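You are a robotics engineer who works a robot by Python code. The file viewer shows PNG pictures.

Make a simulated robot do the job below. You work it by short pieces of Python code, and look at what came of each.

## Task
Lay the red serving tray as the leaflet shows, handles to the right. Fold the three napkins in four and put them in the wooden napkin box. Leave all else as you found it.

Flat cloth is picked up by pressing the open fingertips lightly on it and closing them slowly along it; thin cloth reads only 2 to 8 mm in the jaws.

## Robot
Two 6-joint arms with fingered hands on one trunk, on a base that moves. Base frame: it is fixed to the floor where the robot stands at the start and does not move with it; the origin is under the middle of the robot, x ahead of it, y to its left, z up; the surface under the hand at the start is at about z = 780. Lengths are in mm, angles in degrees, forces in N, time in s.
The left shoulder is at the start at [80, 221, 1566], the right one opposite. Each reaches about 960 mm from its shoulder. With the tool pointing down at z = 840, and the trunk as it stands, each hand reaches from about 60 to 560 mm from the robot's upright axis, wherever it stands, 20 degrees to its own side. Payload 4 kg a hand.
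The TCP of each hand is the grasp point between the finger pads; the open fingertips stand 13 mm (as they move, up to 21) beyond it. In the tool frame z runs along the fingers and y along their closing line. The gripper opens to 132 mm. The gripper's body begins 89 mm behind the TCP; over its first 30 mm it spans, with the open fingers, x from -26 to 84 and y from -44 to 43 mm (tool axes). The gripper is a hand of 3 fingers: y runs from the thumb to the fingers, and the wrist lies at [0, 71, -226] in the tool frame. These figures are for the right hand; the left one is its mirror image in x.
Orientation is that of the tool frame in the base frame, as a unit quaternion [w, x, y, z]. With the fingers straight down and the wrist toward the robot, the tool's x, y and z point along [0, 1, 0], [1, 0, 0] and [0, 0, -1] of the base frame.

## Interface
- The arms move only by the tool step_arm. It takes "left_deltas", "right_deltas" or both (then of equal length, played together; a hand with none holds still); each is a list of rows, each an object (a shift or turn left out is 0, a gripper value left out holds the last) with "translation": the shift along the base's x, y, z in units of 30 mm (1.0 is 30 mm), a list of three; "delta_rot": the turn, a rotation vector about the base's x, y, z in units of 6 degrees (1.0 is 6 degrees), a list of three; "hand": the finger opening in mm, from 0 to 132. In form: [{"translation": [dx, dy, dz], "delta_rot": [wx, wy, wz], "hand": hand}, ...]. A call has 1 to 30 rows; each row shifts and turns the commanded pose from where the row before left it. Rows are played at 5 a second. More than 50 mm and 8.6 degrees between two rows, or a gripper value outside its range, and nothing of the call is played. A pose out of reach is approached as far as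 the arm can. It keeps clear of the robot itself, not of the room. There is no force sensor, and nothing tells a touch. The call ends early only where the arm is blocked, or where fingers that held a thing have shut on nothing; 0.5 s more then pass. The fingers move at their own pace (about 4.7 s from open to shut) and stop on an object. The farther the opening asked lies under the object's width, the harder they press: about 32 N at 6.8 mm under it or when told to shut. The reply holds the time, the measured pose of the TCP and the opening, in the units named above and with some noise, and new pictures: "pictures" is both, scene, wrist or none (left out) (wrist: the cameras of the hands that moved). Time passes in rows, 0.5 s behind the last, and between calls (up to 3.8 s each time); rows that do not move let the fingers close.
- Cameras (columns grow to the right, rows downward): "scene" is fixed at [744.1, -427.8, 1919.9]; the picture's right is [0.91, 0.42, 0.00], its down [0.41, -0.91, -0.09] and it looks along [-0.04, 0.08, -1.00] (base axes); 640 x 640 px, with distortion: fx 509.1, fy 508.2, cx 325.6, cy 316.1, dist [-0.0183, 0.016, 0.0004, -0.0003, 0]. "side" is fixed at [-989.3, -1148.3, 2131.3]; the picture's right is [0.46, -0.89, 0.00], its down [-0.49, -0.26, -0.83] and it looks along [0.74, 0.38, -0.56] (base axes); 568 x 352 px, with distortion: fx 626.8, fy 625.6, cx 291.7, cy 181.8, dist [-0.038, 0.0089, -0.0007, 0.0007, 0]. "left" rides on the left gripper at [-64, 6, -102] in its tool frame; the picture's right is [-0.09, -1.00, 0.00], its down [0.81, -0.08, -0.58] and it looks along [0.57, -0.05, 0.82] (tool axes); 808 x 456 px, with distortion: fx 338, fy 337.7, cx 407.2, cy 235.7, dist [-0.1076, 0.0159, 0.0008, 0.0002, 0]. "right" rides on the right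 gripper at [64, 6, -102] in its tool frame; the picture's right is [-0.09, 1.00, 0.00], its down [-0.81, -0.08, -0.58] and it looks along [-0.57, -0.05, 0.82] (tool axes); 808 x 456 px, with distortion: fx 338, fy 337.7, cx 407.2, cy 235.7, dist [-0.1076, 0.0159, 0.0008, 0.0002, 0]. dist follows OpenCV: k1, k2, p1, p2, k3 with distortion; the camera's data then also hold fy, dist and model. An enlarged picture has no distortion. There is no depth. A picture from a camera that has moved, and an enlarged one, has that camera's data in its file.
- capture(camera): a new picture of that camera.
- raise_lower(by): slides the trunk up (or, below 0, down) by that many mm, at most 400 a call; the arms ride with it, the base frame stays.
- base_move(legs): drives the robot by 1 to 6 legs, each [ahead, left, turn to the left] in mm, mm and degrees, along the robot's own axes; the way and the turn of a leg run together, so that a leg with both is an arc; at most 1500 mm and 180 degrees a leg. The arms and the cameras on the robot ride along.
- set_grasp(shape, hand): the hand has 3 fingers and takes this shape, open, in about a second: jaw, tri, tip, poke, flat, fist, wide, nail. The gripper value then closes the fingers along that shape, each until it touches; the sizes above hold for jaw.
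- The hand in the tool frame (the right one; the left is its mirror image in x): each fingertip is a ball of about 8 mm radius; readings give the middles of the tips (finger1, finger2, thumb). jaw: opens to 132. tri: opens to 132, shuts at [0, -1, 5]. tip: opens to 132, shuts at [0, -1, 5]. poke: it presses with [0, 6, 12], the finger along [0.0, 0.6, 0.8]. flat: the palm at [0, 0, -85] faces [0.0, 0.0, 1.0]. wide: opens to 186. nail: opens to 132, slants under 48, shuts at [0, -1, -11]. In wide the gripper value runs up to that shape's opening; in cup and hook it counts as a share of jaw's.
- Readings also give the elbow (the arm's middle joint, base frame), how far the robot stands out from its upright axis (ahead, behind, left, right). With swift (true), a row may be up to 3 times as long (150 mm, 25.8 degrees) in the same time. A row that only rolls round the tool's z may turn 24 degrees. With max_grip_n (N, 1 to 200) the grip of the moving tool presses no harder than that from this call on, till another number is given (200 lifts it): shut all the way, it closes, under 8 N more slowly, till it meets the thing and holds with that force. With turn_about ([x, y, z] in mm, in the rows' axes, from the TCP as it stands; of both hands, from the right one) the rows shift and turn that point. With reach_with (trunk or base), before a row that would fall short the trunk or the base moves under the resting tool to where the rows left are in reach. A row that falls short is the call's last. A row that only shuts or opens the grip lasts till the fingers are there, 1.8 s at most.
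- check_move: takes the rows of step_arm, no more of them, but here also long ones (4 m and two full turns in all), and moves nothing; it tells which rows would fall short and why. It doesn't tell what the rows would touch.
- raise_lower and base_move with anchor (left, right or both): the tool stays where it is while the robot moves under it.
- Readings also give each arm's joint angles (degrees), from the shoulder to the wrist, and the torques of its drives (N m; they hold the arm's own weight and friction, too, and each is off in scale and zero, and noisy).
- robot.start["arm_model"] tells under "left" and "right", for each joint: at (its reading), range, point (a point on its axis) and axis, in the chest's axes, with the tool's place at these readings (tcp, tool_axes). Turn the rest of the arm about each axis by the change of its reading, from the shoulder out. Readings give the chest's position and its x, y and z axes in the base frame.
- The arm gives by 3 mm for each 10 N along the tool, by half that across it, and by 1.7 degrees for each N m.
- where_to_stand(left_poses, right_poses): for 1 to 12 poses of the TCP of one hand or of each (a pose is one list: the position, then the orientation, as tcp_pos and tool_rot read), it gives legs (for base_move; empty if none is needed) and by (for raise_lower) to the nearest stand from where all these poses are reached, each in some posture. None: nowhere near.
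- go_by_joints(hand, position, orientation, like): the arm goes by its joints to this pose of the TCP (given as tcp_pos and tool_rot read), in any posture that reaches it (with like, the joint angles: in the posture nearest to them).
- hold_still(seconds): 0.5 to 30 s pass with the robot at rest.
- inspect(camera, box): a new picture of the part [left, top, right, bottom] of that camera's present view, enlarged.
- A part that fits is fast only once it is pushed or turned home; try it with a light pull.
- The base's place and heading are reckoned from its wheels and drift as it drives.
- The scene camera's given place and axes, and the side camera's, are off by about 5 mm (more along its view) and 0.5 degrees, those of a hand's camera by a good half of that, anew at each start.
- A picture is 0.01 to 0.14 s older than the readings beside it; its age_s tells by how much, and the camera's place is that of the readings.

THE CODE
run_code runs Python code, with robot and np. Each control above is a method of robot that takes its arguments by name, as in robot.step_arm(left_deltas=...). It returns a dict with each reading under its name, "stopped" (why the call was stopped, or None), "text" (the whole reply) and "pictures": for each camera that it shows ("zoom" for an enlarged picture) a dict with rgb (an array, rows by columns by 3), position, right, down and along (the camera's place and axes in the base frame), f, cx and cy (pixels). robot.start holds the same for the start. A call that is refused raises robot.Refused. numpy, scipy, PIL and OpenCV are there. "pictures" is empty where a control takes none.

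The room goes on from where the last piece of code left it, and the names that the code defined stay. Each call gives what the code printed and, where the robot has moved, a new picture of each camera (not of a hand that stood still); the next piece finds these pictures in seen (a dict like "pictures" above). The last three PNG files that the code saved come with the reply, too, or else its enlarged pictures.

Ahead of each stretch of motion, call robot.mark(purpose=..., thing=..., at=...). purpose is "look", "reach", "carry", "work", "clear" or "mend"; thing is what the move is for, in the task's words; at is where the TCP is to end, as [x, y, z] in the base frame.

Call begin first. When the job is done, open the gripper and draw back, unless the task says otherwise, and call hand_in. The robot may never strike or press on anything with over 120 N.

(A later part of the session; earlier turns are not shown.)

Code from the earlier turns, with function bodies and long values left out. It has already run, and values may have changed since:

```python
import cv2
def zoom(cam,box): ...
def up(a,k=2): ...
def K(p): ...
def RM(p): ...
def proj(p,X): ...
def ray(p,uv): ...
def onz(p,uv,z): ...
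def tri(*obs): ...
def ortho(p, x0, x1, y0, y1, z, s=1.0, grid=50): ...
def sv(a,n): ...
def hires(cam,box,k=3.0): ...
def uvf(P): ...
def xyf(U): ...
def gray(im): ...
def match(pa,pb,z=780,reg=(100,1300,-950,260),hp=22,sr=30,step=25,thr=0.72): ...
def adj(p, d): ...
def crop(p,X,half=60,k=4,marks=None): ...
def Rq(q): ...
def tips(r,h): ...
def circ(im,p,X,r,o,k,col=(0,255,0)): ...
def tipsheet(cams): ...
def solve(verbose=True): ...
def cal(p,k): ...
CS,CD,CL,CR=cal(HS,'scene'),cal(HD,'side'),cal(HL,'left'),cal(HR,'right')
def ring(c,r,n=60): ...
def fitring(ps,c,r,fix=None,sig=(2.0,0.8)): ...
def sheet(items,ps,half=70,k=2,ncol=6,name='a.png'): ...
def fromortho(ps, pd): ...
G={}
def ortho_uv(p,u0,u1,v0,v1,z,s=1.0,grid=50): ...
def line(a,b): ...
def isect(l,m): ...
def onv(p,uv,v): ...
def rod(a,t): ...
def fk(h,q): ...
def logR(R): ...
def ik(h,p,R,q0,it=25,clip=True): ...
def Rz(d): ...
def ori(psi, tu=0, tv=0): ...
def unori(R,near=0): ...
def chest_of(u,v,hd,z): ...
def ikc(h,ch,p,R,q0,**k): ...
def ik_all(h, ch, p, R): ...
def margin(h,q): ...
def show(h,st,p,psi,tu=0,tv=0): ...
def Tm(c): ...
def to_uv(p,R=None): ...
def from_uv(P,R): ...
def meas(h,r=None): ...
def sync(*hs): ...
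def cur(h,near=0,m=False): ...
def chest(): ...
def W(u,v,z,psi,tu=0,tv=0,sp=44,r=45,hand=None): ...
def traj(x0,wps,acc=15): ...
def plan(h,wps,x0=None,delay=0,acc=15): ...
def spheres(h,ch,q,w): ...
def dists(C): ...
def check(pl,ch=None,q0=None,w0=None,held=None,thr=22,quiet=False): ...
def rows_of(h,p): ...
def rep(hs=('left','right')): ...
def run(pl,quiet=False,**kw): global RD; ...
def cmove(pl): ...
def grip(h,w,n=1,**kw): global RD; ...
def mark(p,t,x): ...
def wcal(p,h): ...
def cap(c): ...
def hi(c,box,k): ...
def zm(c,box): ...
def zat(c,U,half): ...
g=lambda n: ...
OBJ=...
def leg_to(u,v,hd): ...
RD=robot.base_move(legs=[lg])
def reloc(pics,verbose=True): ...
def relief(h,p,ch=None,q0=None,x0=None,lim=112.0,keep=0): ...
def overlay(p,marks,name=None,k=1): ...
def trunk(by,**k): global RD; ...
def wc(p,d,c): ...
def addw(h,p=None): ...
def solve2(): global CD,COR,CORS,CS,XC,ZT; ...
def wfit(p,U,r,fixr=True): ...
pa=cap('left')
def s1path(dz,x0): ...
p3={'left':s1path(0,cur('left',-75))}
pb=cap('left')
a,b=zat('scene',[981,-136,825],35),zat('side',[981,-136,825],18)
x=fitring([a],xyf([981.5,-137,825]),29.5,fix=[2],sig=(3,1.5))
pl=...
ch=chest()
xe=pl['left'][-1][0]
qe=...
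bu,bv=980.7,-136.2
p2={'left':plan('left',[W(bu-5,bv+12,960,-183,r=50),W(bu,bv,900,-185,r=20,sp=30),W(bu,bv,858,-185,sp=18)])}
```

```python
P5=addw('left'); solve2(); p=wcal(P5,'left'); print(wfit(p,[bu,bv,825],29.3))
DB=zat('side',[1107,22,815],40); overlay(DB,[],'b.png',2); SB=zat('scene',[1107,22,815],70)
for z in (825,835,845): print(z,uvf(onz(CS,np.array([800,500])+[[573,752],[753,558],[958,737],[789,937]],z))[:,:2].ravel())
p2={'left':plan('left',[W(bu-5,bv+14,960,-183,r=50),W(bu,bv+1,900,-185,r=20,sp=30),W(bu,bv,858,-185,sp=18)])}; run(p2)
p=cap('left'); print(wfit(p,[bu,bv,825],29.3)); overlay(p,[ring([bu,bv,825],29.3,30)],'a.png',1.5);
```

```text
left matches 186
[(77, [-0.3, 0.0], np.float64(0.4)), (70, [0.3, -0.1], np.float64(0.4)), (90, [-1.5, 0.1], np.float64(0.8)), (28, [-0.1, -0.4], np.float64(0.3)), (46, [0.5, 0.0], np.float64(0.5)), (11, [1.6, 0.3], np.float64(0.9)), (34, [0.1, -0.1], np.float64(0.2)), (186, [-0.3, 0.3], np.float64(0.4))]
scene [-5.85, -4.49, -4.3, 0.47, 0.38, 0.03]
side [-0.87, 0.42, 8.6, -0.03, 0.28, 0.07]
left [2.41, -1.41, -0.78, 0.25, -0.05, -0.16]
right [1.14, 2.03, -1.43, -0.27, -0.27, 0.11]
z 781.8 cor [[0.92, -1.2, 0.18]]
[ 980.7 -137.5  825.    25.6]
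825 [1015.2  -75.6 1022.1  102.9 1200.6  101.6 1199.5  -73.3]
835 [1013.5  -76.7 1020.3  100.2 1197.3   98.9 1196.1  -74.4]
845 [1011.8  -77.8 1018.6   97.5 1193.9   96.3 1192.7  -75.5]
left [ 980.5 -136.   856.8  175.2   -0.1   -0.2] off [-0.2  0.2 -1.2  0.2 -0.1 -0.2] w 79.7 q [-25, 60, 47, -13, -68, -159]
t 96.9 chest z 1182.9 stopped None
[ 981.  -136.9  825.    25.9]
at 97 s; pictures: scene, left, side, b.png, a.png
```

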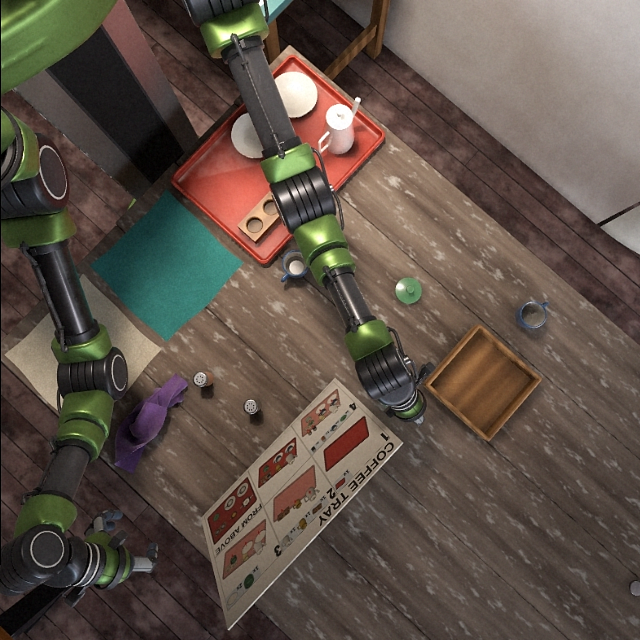

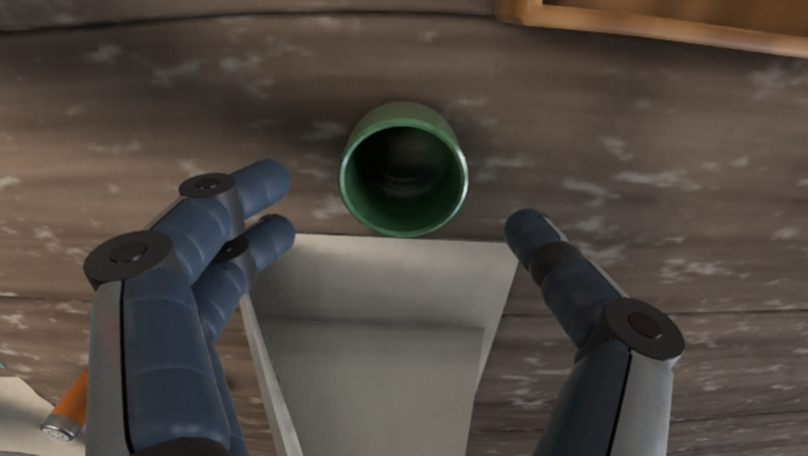

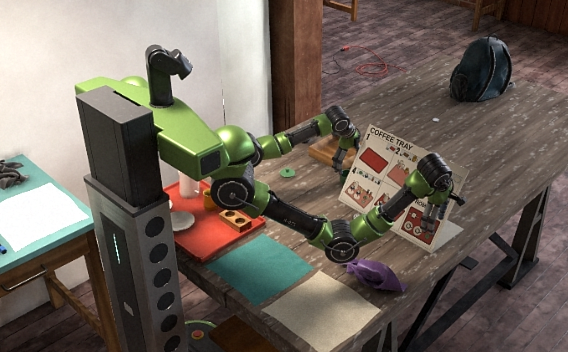

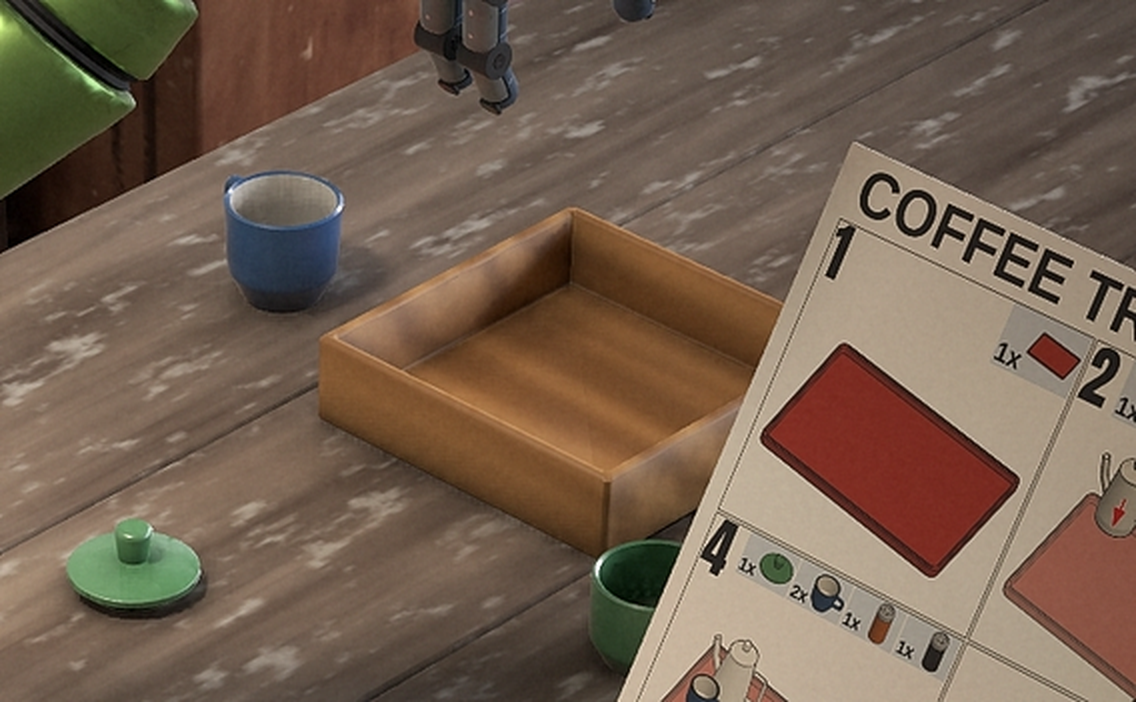

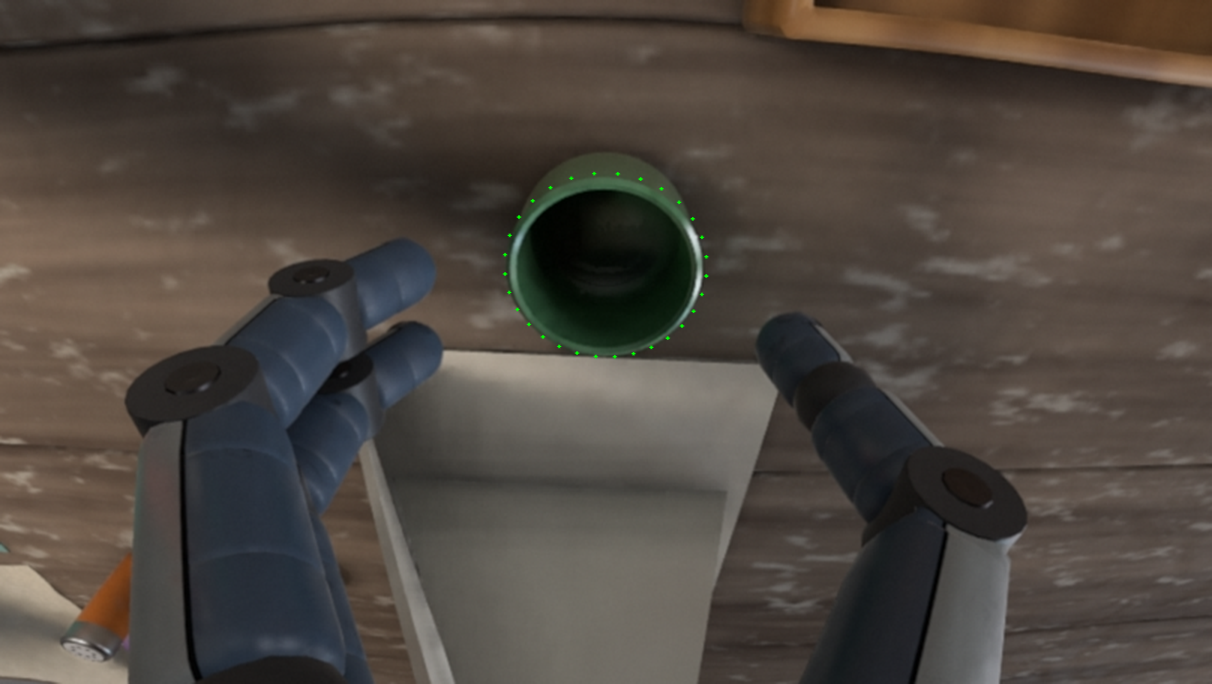

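```python
run({'left':plan('left',[W(bu+1,bv-.6,817,-185,sp=14,hand=74)])})
grip('left',0,max_grip_n=16); print(RD['left_fingertips']); pa=cap('left'); OBJ.pop('bowl')
assert 45<RD['left_width']<62
pl={'left':plan('left',[W(bu-4,bv+8,865,-185,sp=20,r=25),W(915,-75,945,-178,sp=32)])}; check(pl,held={'left':[(-35,30)]},thr=50)
mark('carry','green sugar bowl',[360,-33,822]); run(pl); trunk(317,anchor='both')
pb=cap('left'); sv(cv2.addWeighted(pa['rgb'],.5,pb['rgb'],.5,0),'a.png')
p3={'left':relief('left',plan('left',[W(620,-60,915,-165,r=100,sp=40),W(360,-33,885,-150,r=40,sp=36),W(360,-33,834,-150,sp=18)]))}; check(p3,held={'left':[(-35,30)]},thr=40); cmove(p3)
```

```text
left [ 981.7 -136.8  816.1  175.2   -0.1   -0.2] off [-0.   0.  -0.9  0.2 -0.1 -0.2] w 73.8 q [-25, 59, 42, -14, -63, -158]
t 98.2 chest z 1182.9 stopped None
grip [49.9] None 100.0
[[-12.0, 33.7, 5.4], [12.5, 33.6, 5.4], [-0.3, -32.7, 4.3]]
left rows 9 ik err 0.0 margin 11 @8 [-23, 52, 78, -16, -93, -161] max step 8 end [-23, 52, 78, -16, -93, -161]
  near: {'l:leaflet': (13, 'palm', 0), 'l:table': (7, 'held', 0), 'l:box': (43, 'held', 3)} arms (273, 'upper', 'shoulder', 0)
left [ 915.1  -75.1  944.  -178.1    0.1    0.2] off [ 0.1 -0.1 -1.  -0.1  0.1  0.2] w 49.9 q [-23, 51, 80, -16, -93, -162]
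t 102.2 chest z 1182.9 stopped None
left [ 915.1  -74.7  943.3 -177.8    0.2    0. ] off [0. 0. 0. 0. 0. 0.] w 49.9 q [-23, 38, 50, -20, -52, -147]
right [ 774.6 -644.2  969.1 -172.2   -0.3   -0.1] off [0. 0. 0. 0. 0. 0.] w 70.1 q [42, 28, 71, 31, -73, 128]
t 107.3 chest z 1495.8 stopped None
left max lean 0.2
left rows 20 ik err 0.0 margin 9 @16 [-86, -23, 113, -37, -106, -70] max step 10 end [-87, -23, 106, -36, -102, -65]
  near: {'l:table': (17, 'held', 19), 'l:rimN': (36, 'tip', 19), 'l:rimR': (33, 'held', 19)} arms (213, 'wrist', 'elbow', 10)
left every row is in reach
left fingertips at the last pose, as now bent (base frame): [[298.0, -133.0, 830.0], [304.0, -156.0, 830.0], [366.0, -130.0, 831.0]]
at 107 s; pictures: scene, left, side, a.png
```

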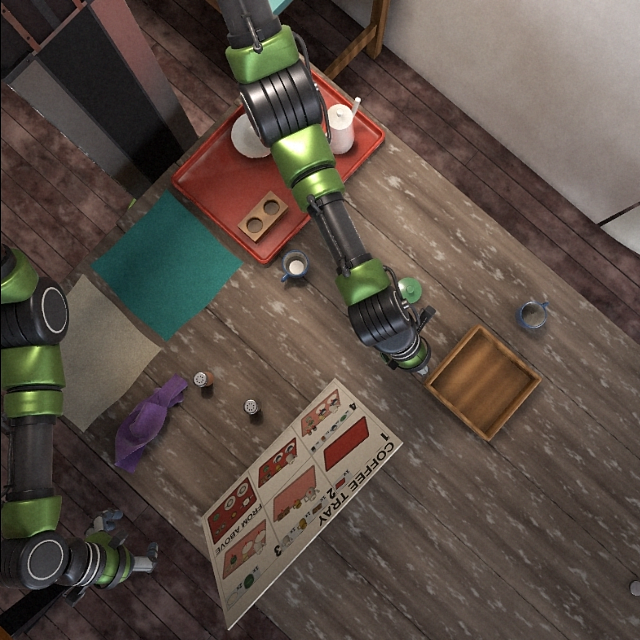

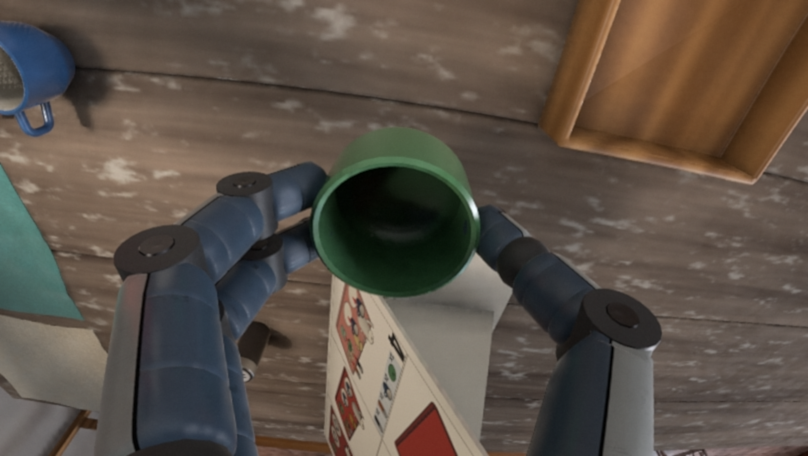

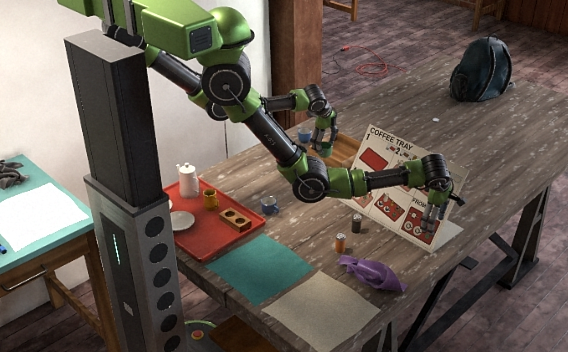

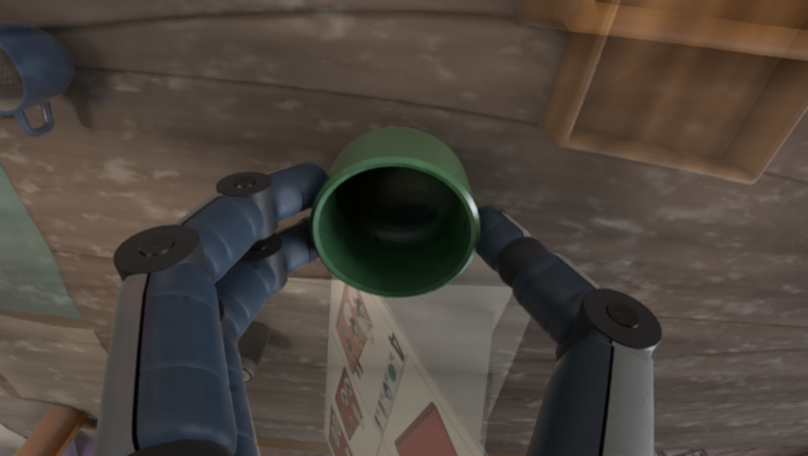

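```python
p3={'left':plan('left',[W(620,-55,915,-170,r=100,sp=40),W(361.5,-32.5,885,-165,r=40,sp=36),W(361.5,-32.5,832,-165,sp=18,r=5),W(361.5,-32.5,820.5,-165,sp=6)])}; check(p3,held={'left':[(-35,30)]},thr=40); cmove(p3)
run(p3); p=cap('left'); overlay(p,[ring([360,-33,830.7],29,30)],'a.png',1.5);
```

```text
left rows 22 ik err 0.0 margin 18 @16 [-87, -26, 115, -39, -97, -80] max step 10 end [-89, -25, 105, -39, -91, -74]
  near: {'l:stand': (35, 'fing', 21), 'l:table': (3, 'held', 21), 'l:rimN': (29, 'tip', 21), 'l:rimR': (34, 'held', 19)} arms (226, 'wrist', 'elbow', 10)
left every row is in reach
left fingertips at the last pose, as now bent (base frame): [[301.0, -124.0, 816.0], [301.0, -148.0, 816.0], [368.0, -138.0, 817.0]]
left [ 361.2  -32.8  821.6 -165.3   -0.4   -0.2] off [-0.3 -0.3  1.1 -0.3 -0.4 -0.2] w 49.6 q [-89, -25, 106, -38, -91, -74]
t 112.8 chest z 1495.7 stopped None
at 113 s; pictures: scene, left, side, a.png
```

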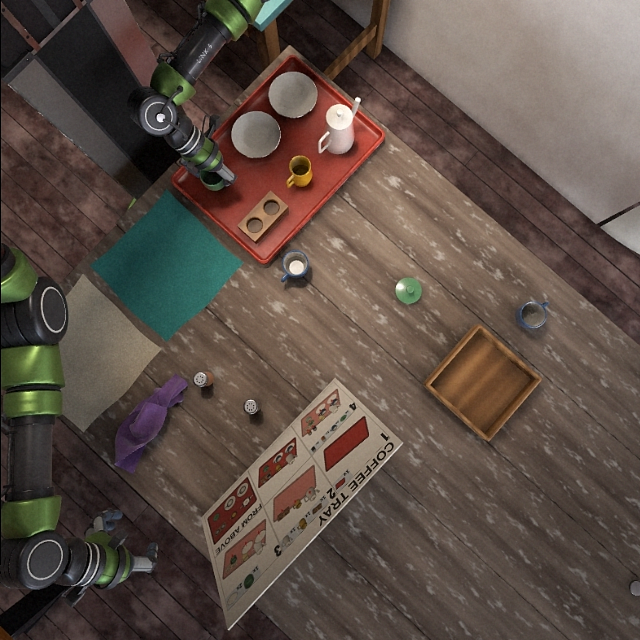

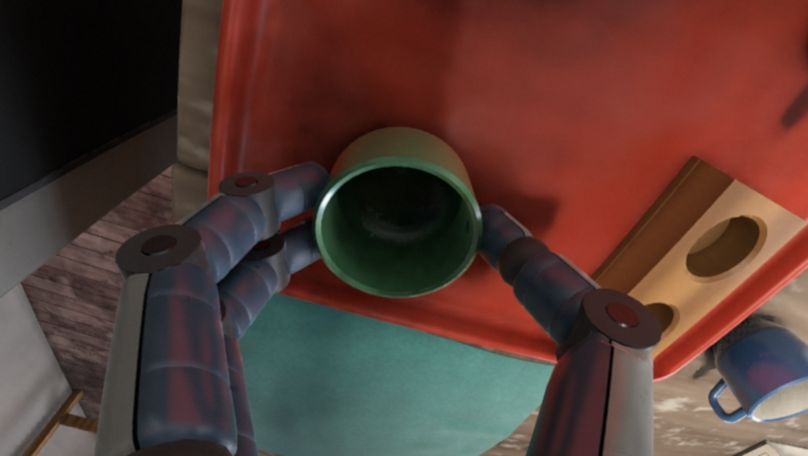

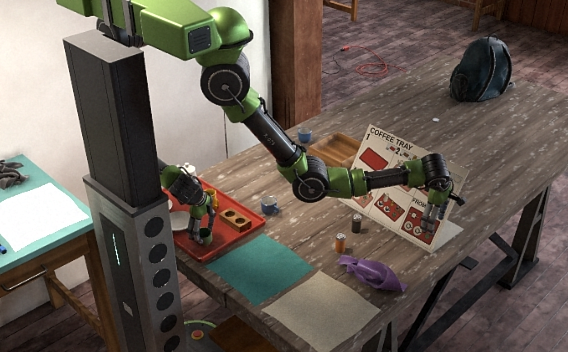

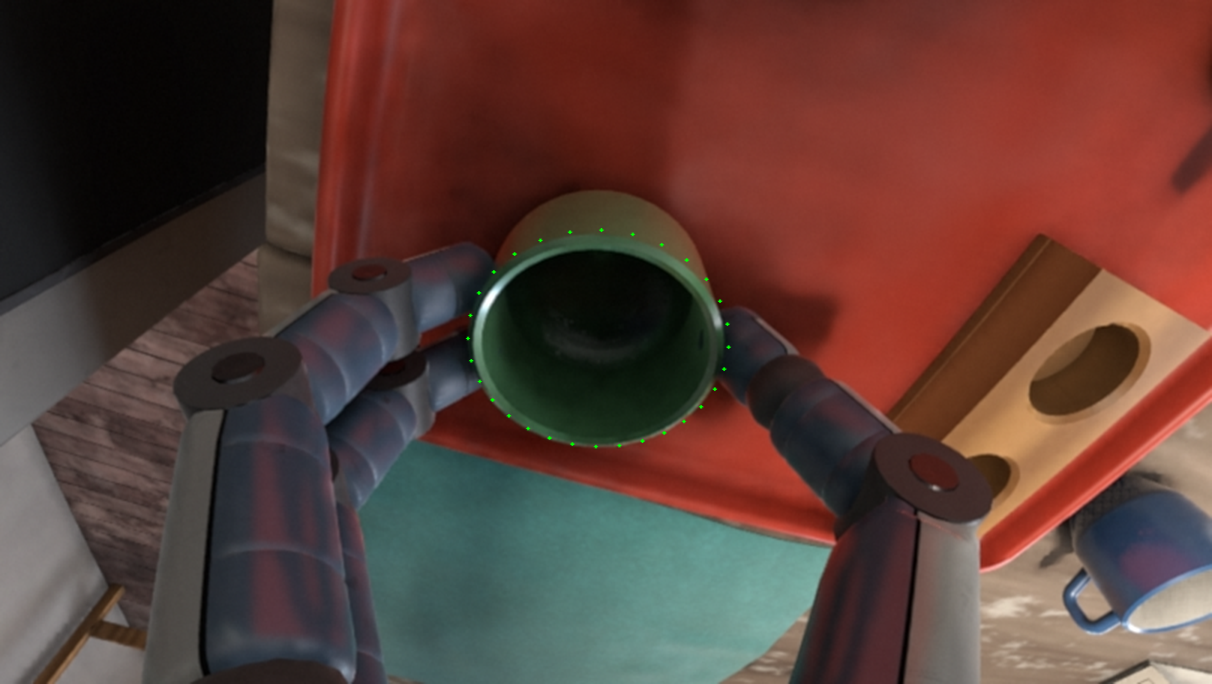

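```python
mark('clear','green sugar bowl',[361.5,-32.5,865]); grip('left',74)
OBJ['bowl']=(360,-33,29,831)
a,b=zat('scene',[860,66,800],30),zat('side',[860,66,800],16); G['lid']=fitring([a,b],G['lid'][:3],29.7); G['knob']=fitring([a,b],G['knob'][:3],7.5); print(g('lid'),g('knob'))
lu,lv=g('lid')[:2]
pl={'left':plan('left',[W(361.5,-32.5,868,-165,sp=22,r=20),W(500,-15,900,-163,r=70,hand=36),W(lu,lv,880,-160,r=40),W(lu,lv,838,-160,sp=18)])}; check(pl); cmove(pl)
mark('reach','lid of the sugar bowl',[lu,lv,810]); run(pl)
p=hi('left',[300,60,520,280],3); overlay(p,[ring(g('lid'),29.7,30),ring([lu,lv,811],7.5,16)],'a.png'); print(wfit(p,g('lid'),29.7)); sv(b['rgb'],'b.png')
```

```text
grip [73.8] None 114.0
[860.7  66.9 787.2] [861.2  64.9 815.8]
left rows 18 ik err 0.0 margin 19 @0 [-88, -25, 107, -39, -92, -75] max step 11 end [-13, 25, 52, -29, -46, -133]
  near: {'l:lid': (13, 'tip', 17), 'l:bowl': (7, 'tip', 0)} arms (250, 'wrist', 'upper', 4)
left every row is in reach
left fingertips at the last pose, as now bent (base frame): [[796.0, -180.0, 834.0], [797.0, -204.0, 833.0], [887.0, -187.0, 835.0]]
left [ 860.5   66.8  838.5 -160.1   -0.3   -0.3] off [-0.2 -0.1  0.5 -0.1 -0.3 -0.3] w 36.6 q [-13, 24, 55, -28, -47, -134]
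t 118.1 chest z 1495.7 stopped None
[861.6  64.  787.2  30.3]
at 118 s; pictures: scene, left, side, a.png, b.png
```

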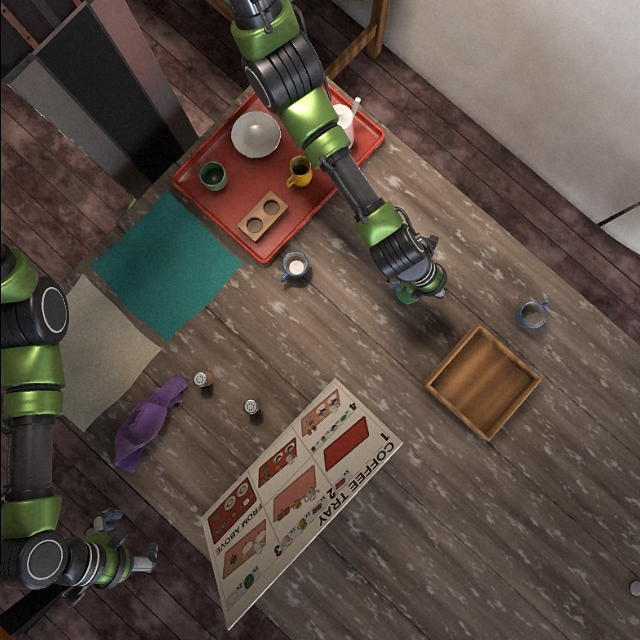

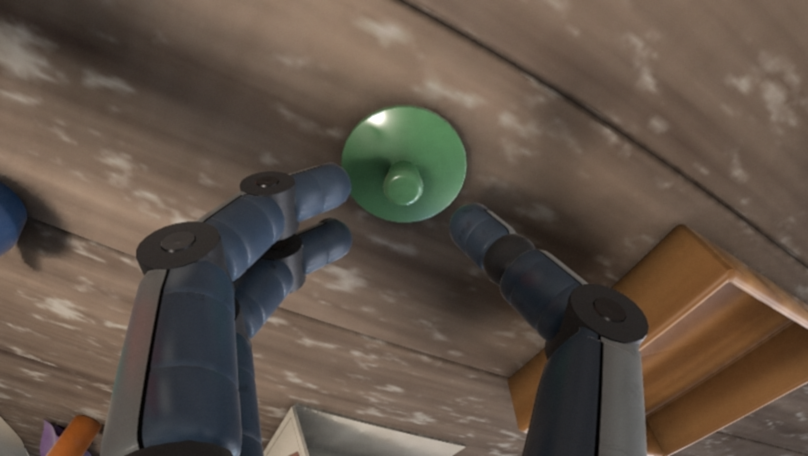

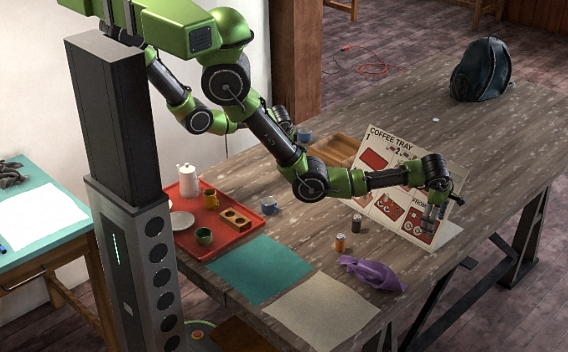

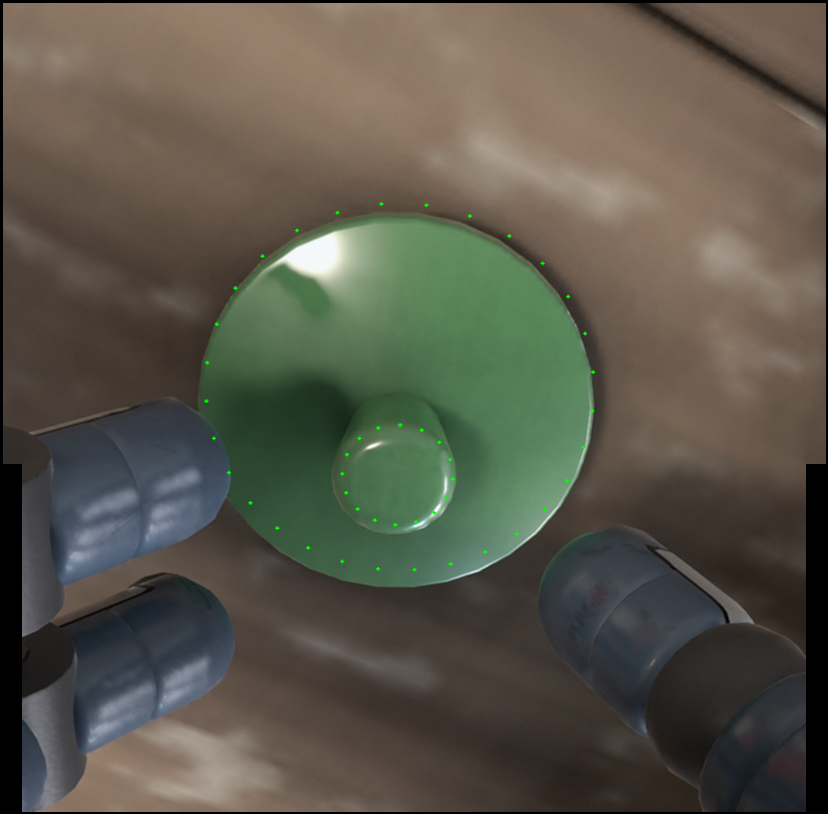

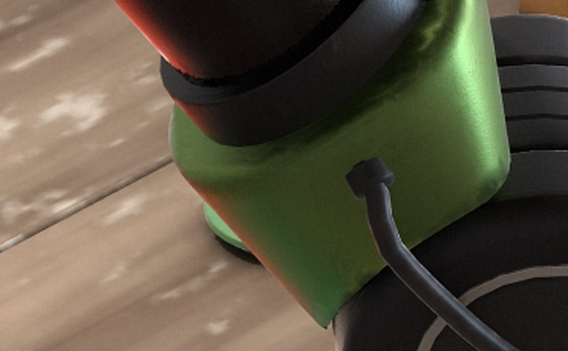

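```python
f=wfit(p,[860.7,66,791.2],29.7); print(f)
d=Rz(-160)@[1,0,0]
run({'left':plan('left',[W(f[0]-2.5*d[0]+.2,f[1]-2.5*d[1],809.5,-160,sp=12,hand=30)])})
grip('left',0,max_grip_n=10); print(RD['left_fingertips'])
pa=hi('left',[300,100,520,320],3); sv(pa['rgb'],'a.png'); print(wfit(pa,[f[0],f[1],791.2],29.7))
a=zat('scene',[360,-33,830],30); x=fitring([a],xyf([360,-33,830.7]),28.6,fix=[2],sig=(2,1)); print(uvf(x[:3]),x[3]); overlay(a,[ring(uvf(x[:3]),x[3],30)],'b.png');
```

```text
[860.9  65.6 791.2  29.5]
left [ 863.9   66.3  810.1 -160.1   -0.1   -0.4] off [ 0.5 -0.2  0.6 -0.1 -0.1 -0.4] w 29.4 q [-13, 27, 44, -31, -41, -129]
t 119.5 chest z 1495.7 stopped None
grip [7.8] None 121.2
[[-12.0, 10.8, 5.3], [11.7, 7.0, 3.3], [0.7, -13.6, 3.9]]
[862.9  65.2 791.2  29.9]
[360.2 -32.  830.7] 27.353500270337904
at 121 s; pictures: scene, left, side, a.png, b.png
```

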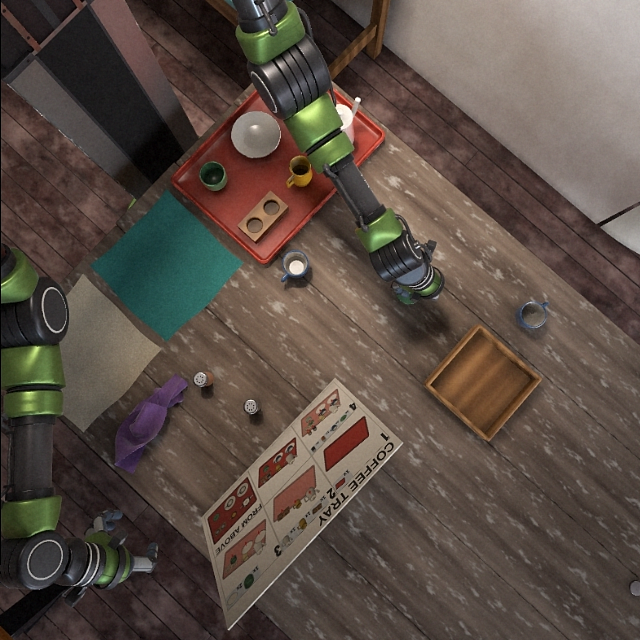

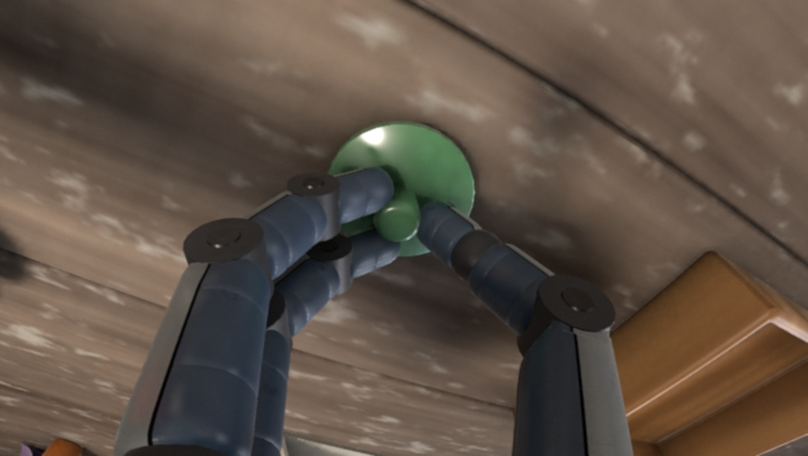

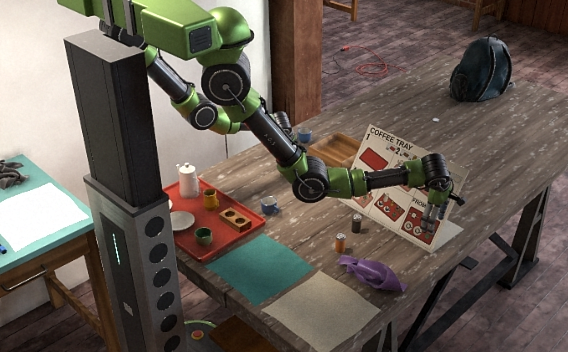

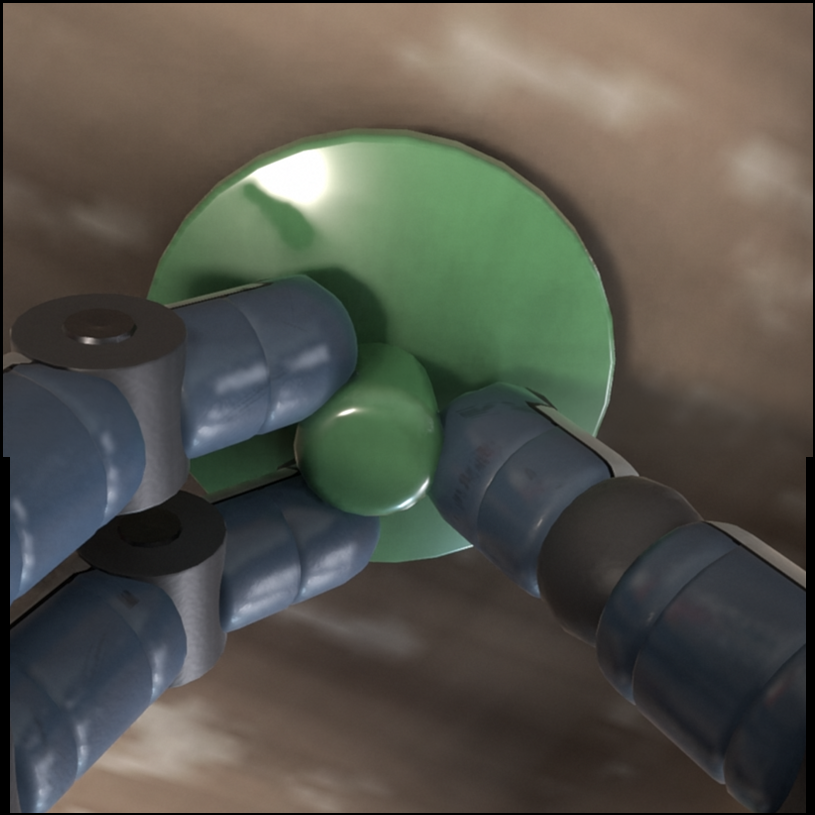

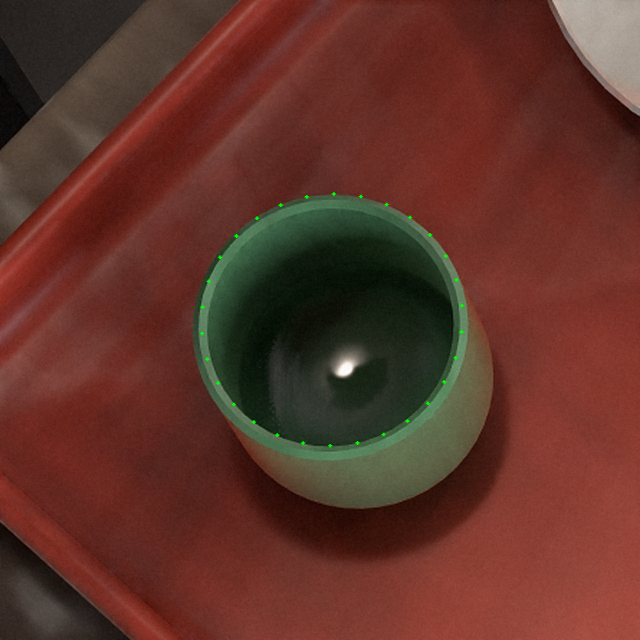

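```python
OBJ.pop('lid')
p3={'left':plan('left',[W(858,64,870,-160,sp=20,r=30),W(600,-5,905,-160,r=100,sp=38),W(362,-32.3,898,-160,r=22,sp=36),W(362,-32.3,872,-160,sp=12)])}; check(p3,held={'left':[(-28,25),(-20,30)]},thr=30)
mark('carry','lid of the sugar bowl',[362,-32.4,852]); run(p3)
m=cur('left',-160,True); pb=hi('left',[300,80,520,300],3); f=wfit(pb,[m[0]-1,m[1]-1,m[2]-18.9],29.8); print(f)
overlay(pb,[ring(f,29.8,30),ring([361,-33.5,830.7],28.6,60)],'a.png')
d=zat('side',[361,-33,840],16); overlay(d,[ring(f,29.8,30),ring([361,-33.5,830.7],28.6,60)],'b.png',2)
d=zat('scene',[361,-33,840],30); overlay(d,[ring(f,29.8,30),ring([361,-33.5,830.7],28.6,60)],'c.png');
```

```text
left rows 21 ik err 0.0 margin 13 @18 [-87, -26, 118, -39, -102, -78] max step 8 end [-88, -25, 114, -39, -101, -76]
  near: {'l:bowl': (13, 'held', 20), 'l:table': (7, 'held', 0)} arms (240, 'wrist', 'upper', 15)
left [ 362.2  -32.7  872.9 -160.1   -0.1   -0.2] off [ 0.2 -0.4  0.9 -0.1 -0.1 -0.2] w 7.1 q [-88, -26, 115, -38, -101, -75]
t 125.9 chest z 1495.7 stopped None
[360.6 -32.5 854.   30. ]
at 126 s; pictures: scene, left, side, a.png, b.png, c.png
```

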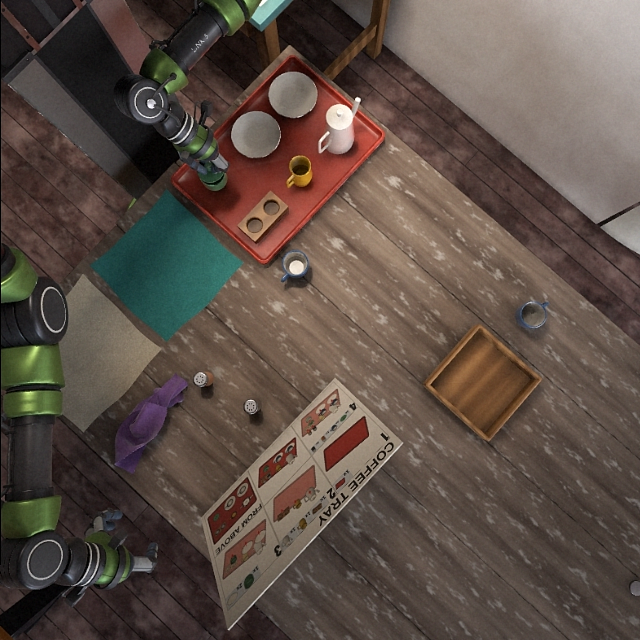

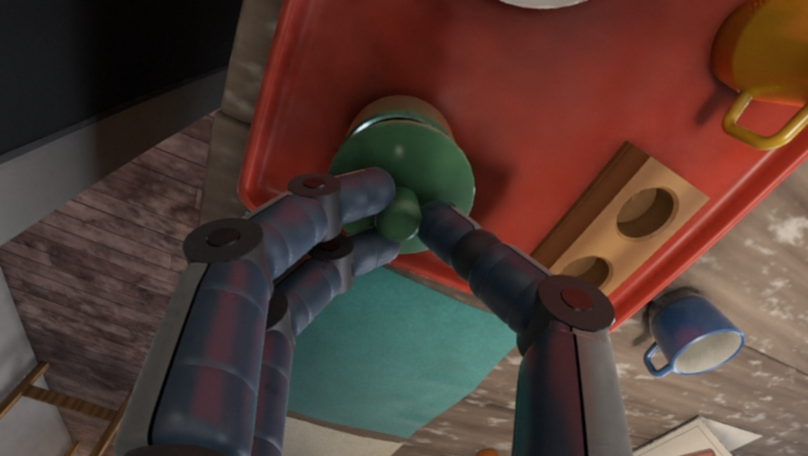

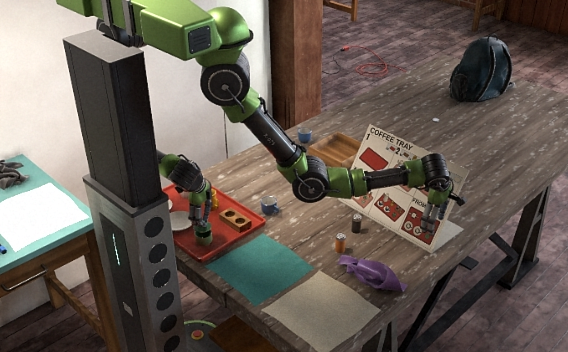

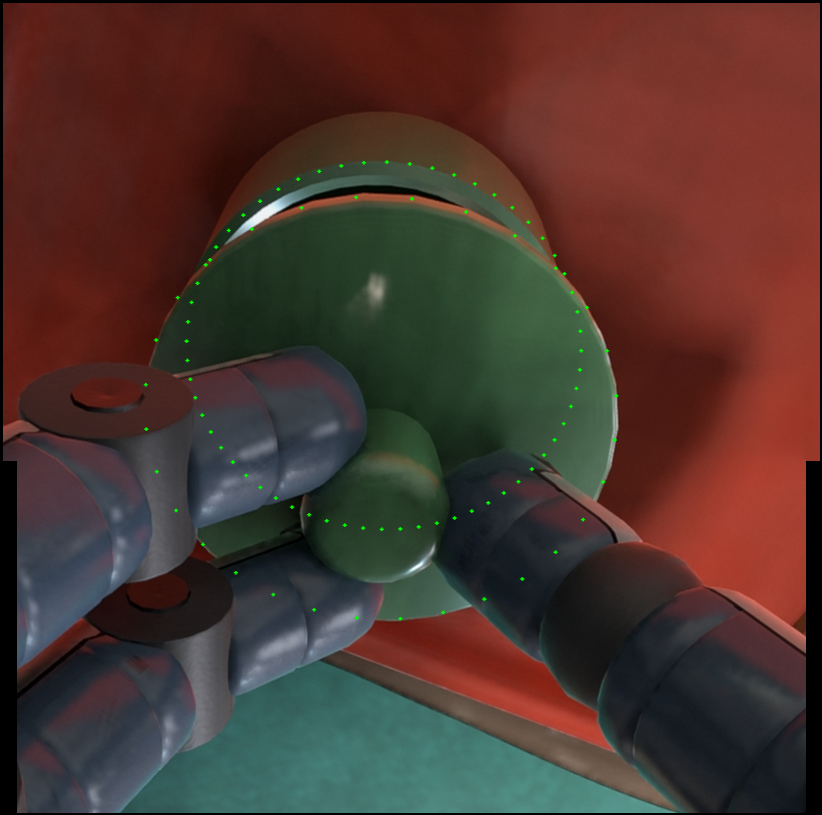

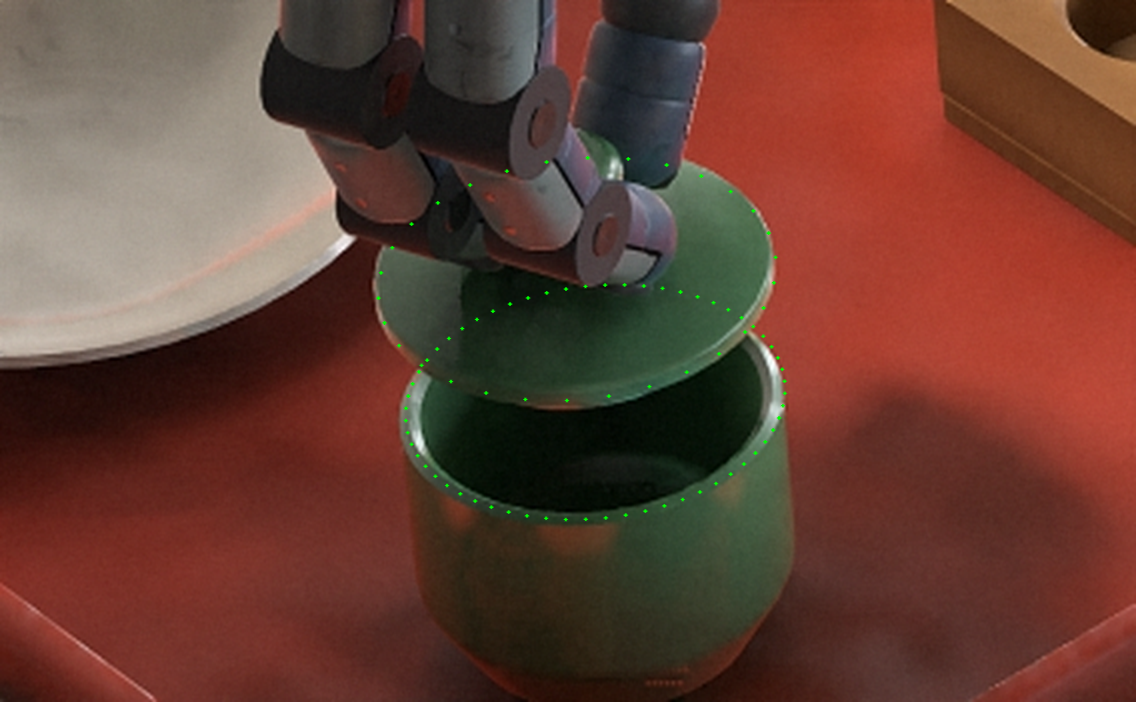

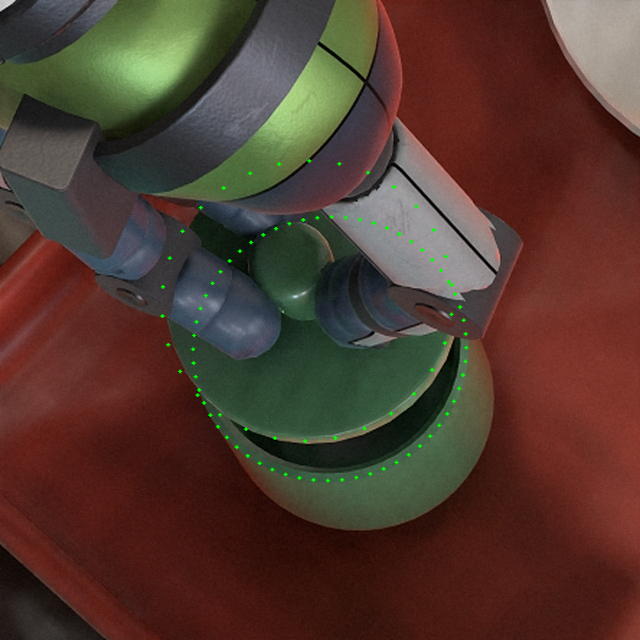

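```python
run({'left':plan('left',[W(362,-33.0,851,-160,sp=6)])})
d=zat('side',[361,-33,835],16); overlay(d,[],'b.png',2)
mark('clear','lid of the sugar bowl',[362,-33,890]); grip('left',34)
d=zat('side',[361,-33,835],16); overlay(d,[],'c.png',2);
```

```text
left [ 362.1  -33.1  852.  -160.1   -0.1   -0.2] off [ 0.1 -0.1  1.  -0.1 -0.1 -0.2] w 7.1 q [-88, -25, 111, -38, -98, -73]
t 127.1 chest z 1495.7 stopped None
grip [34.4] None 128.3
at 128 s; pictures: scene, left, side, b.png, c.png
```

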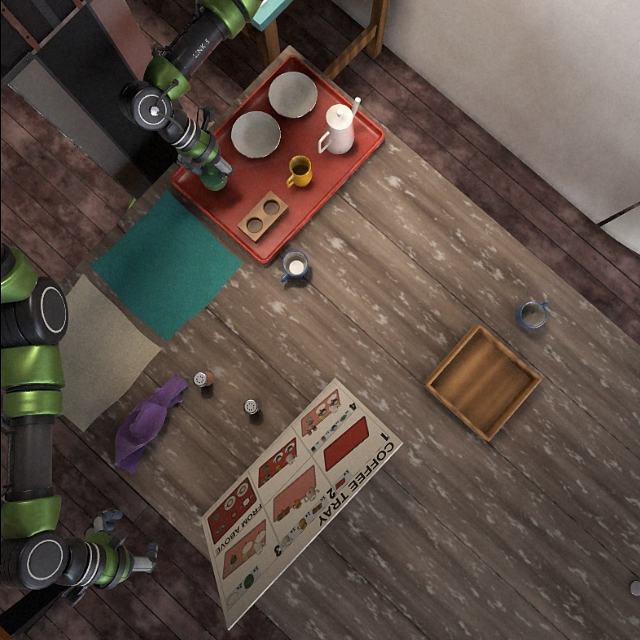

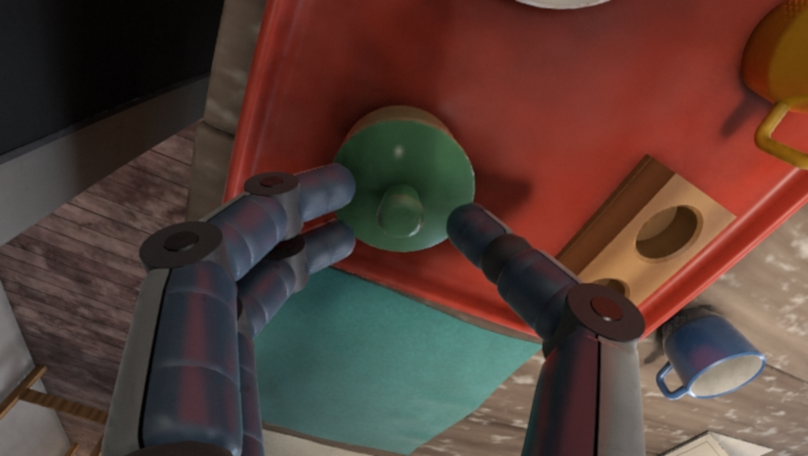

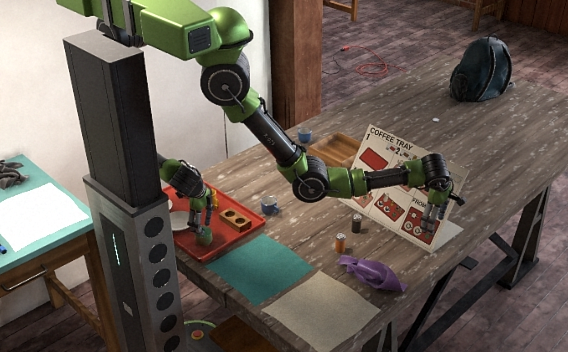

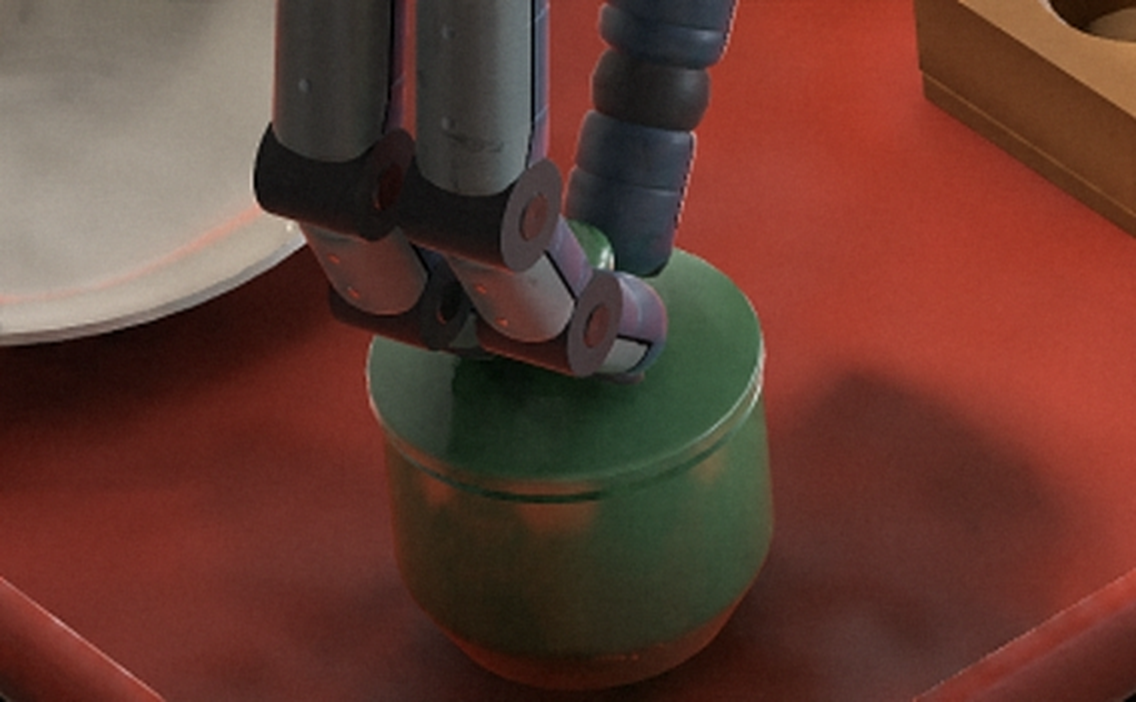

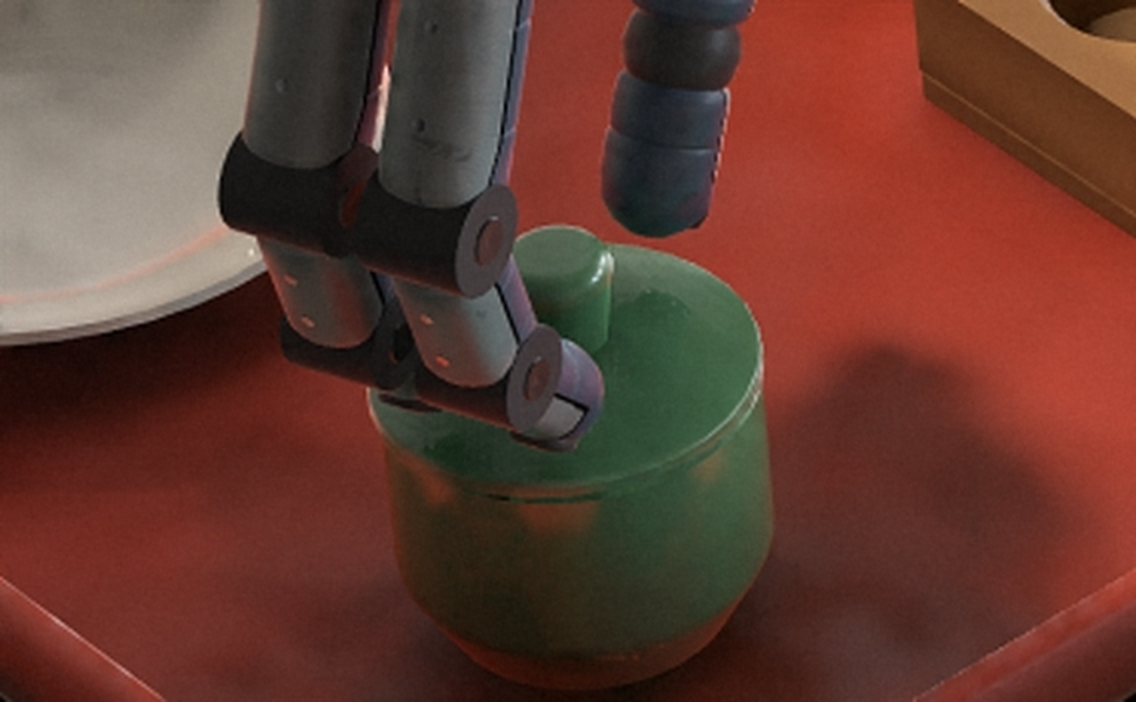

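```python
OBJ['bowl']=(360.5,-33,30,855)
a=zat('scene',[1097,196,830],32); x=fitring([a,DB],G['cup2'][:3],28.5,sig=(2,1)); print(uvf(x[:3]),x[3]); c2=uvf(x[:3])
overlay(a,[ring(c2,x[3],30)]+[[[c2[0]+r*np.cos(np.radians(t)),c2[1]+r*np.sin(np.radians(t)),823] for r in (36,42,48)] for t in (75,85,95)],'a.png')
bx=[tri((SB,proj(SB,onz(CS,np.array([800,500])+q,825))),(DB,np.array(d)/2)) for q,d in (([753,558],[319,338]),([958,737],[574,207]),([573,752],[608,480]))]; print([(uvf(b[0]),b[1]) for b in bx])
ch=chest(); st=lambda z:(ch[0][0]-3,ch[0][1],0,z)
for psi,t in ((-135,16),(-140,15),(-145,14),(-150,13)):
    Rp=Rz(185)@ori(psi,t,0); o=unori(Rp); print(psi,t,show('left',st(1160),(c2[0],c2[1],818),psi,t),'->',np.round(o),show('left',st(1560),(360,105,828),*o),show('left',st(1560),(360,105,880),*o))
```

```text
[1098.1  198.6  831. ] 27.504837138303216
[(array([1021.5,  103. ,  826.1]), [0.5, 0.5]), (array([1200.7,  101.7,  824.8]), [0.0, 0.0]), (array([1014.9,  -76.8,  830. ]), [0.9, 0.9])]
-135 16 [-1, 80, -2, -45, -41, -105] m-18 -> [ 50. -16.  -1.] [2, -24, 91, 31, -109, 51] m5 [2, -28, 102, 33, -116, 56] m-1
-140 15 [0, 66, 27, -33, -50, -125] m11 -> [ 45. -15.  -1.] [1, -24, 91, 30, -110, 47] m4 [1, -28, 102, 31, -117, 52] m-2
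-145 14 [0, 80, -3, -40, -35, -118] m-19 -> [ 40. -14.  -1.] [-1, -24, 91, 28, -111, 43] m3 [-1, -28, 103, 30, -118, 48] m-3
-150 13 [0, 66, 27, -26, -47, -138] m11 -> [ 35. -13.  -1.] [-3, -24, 91, 26, -112, 40] m3 [-3, -28, 103, 28, -119, 44] m-4
at 128 s; pictures: a.png
```

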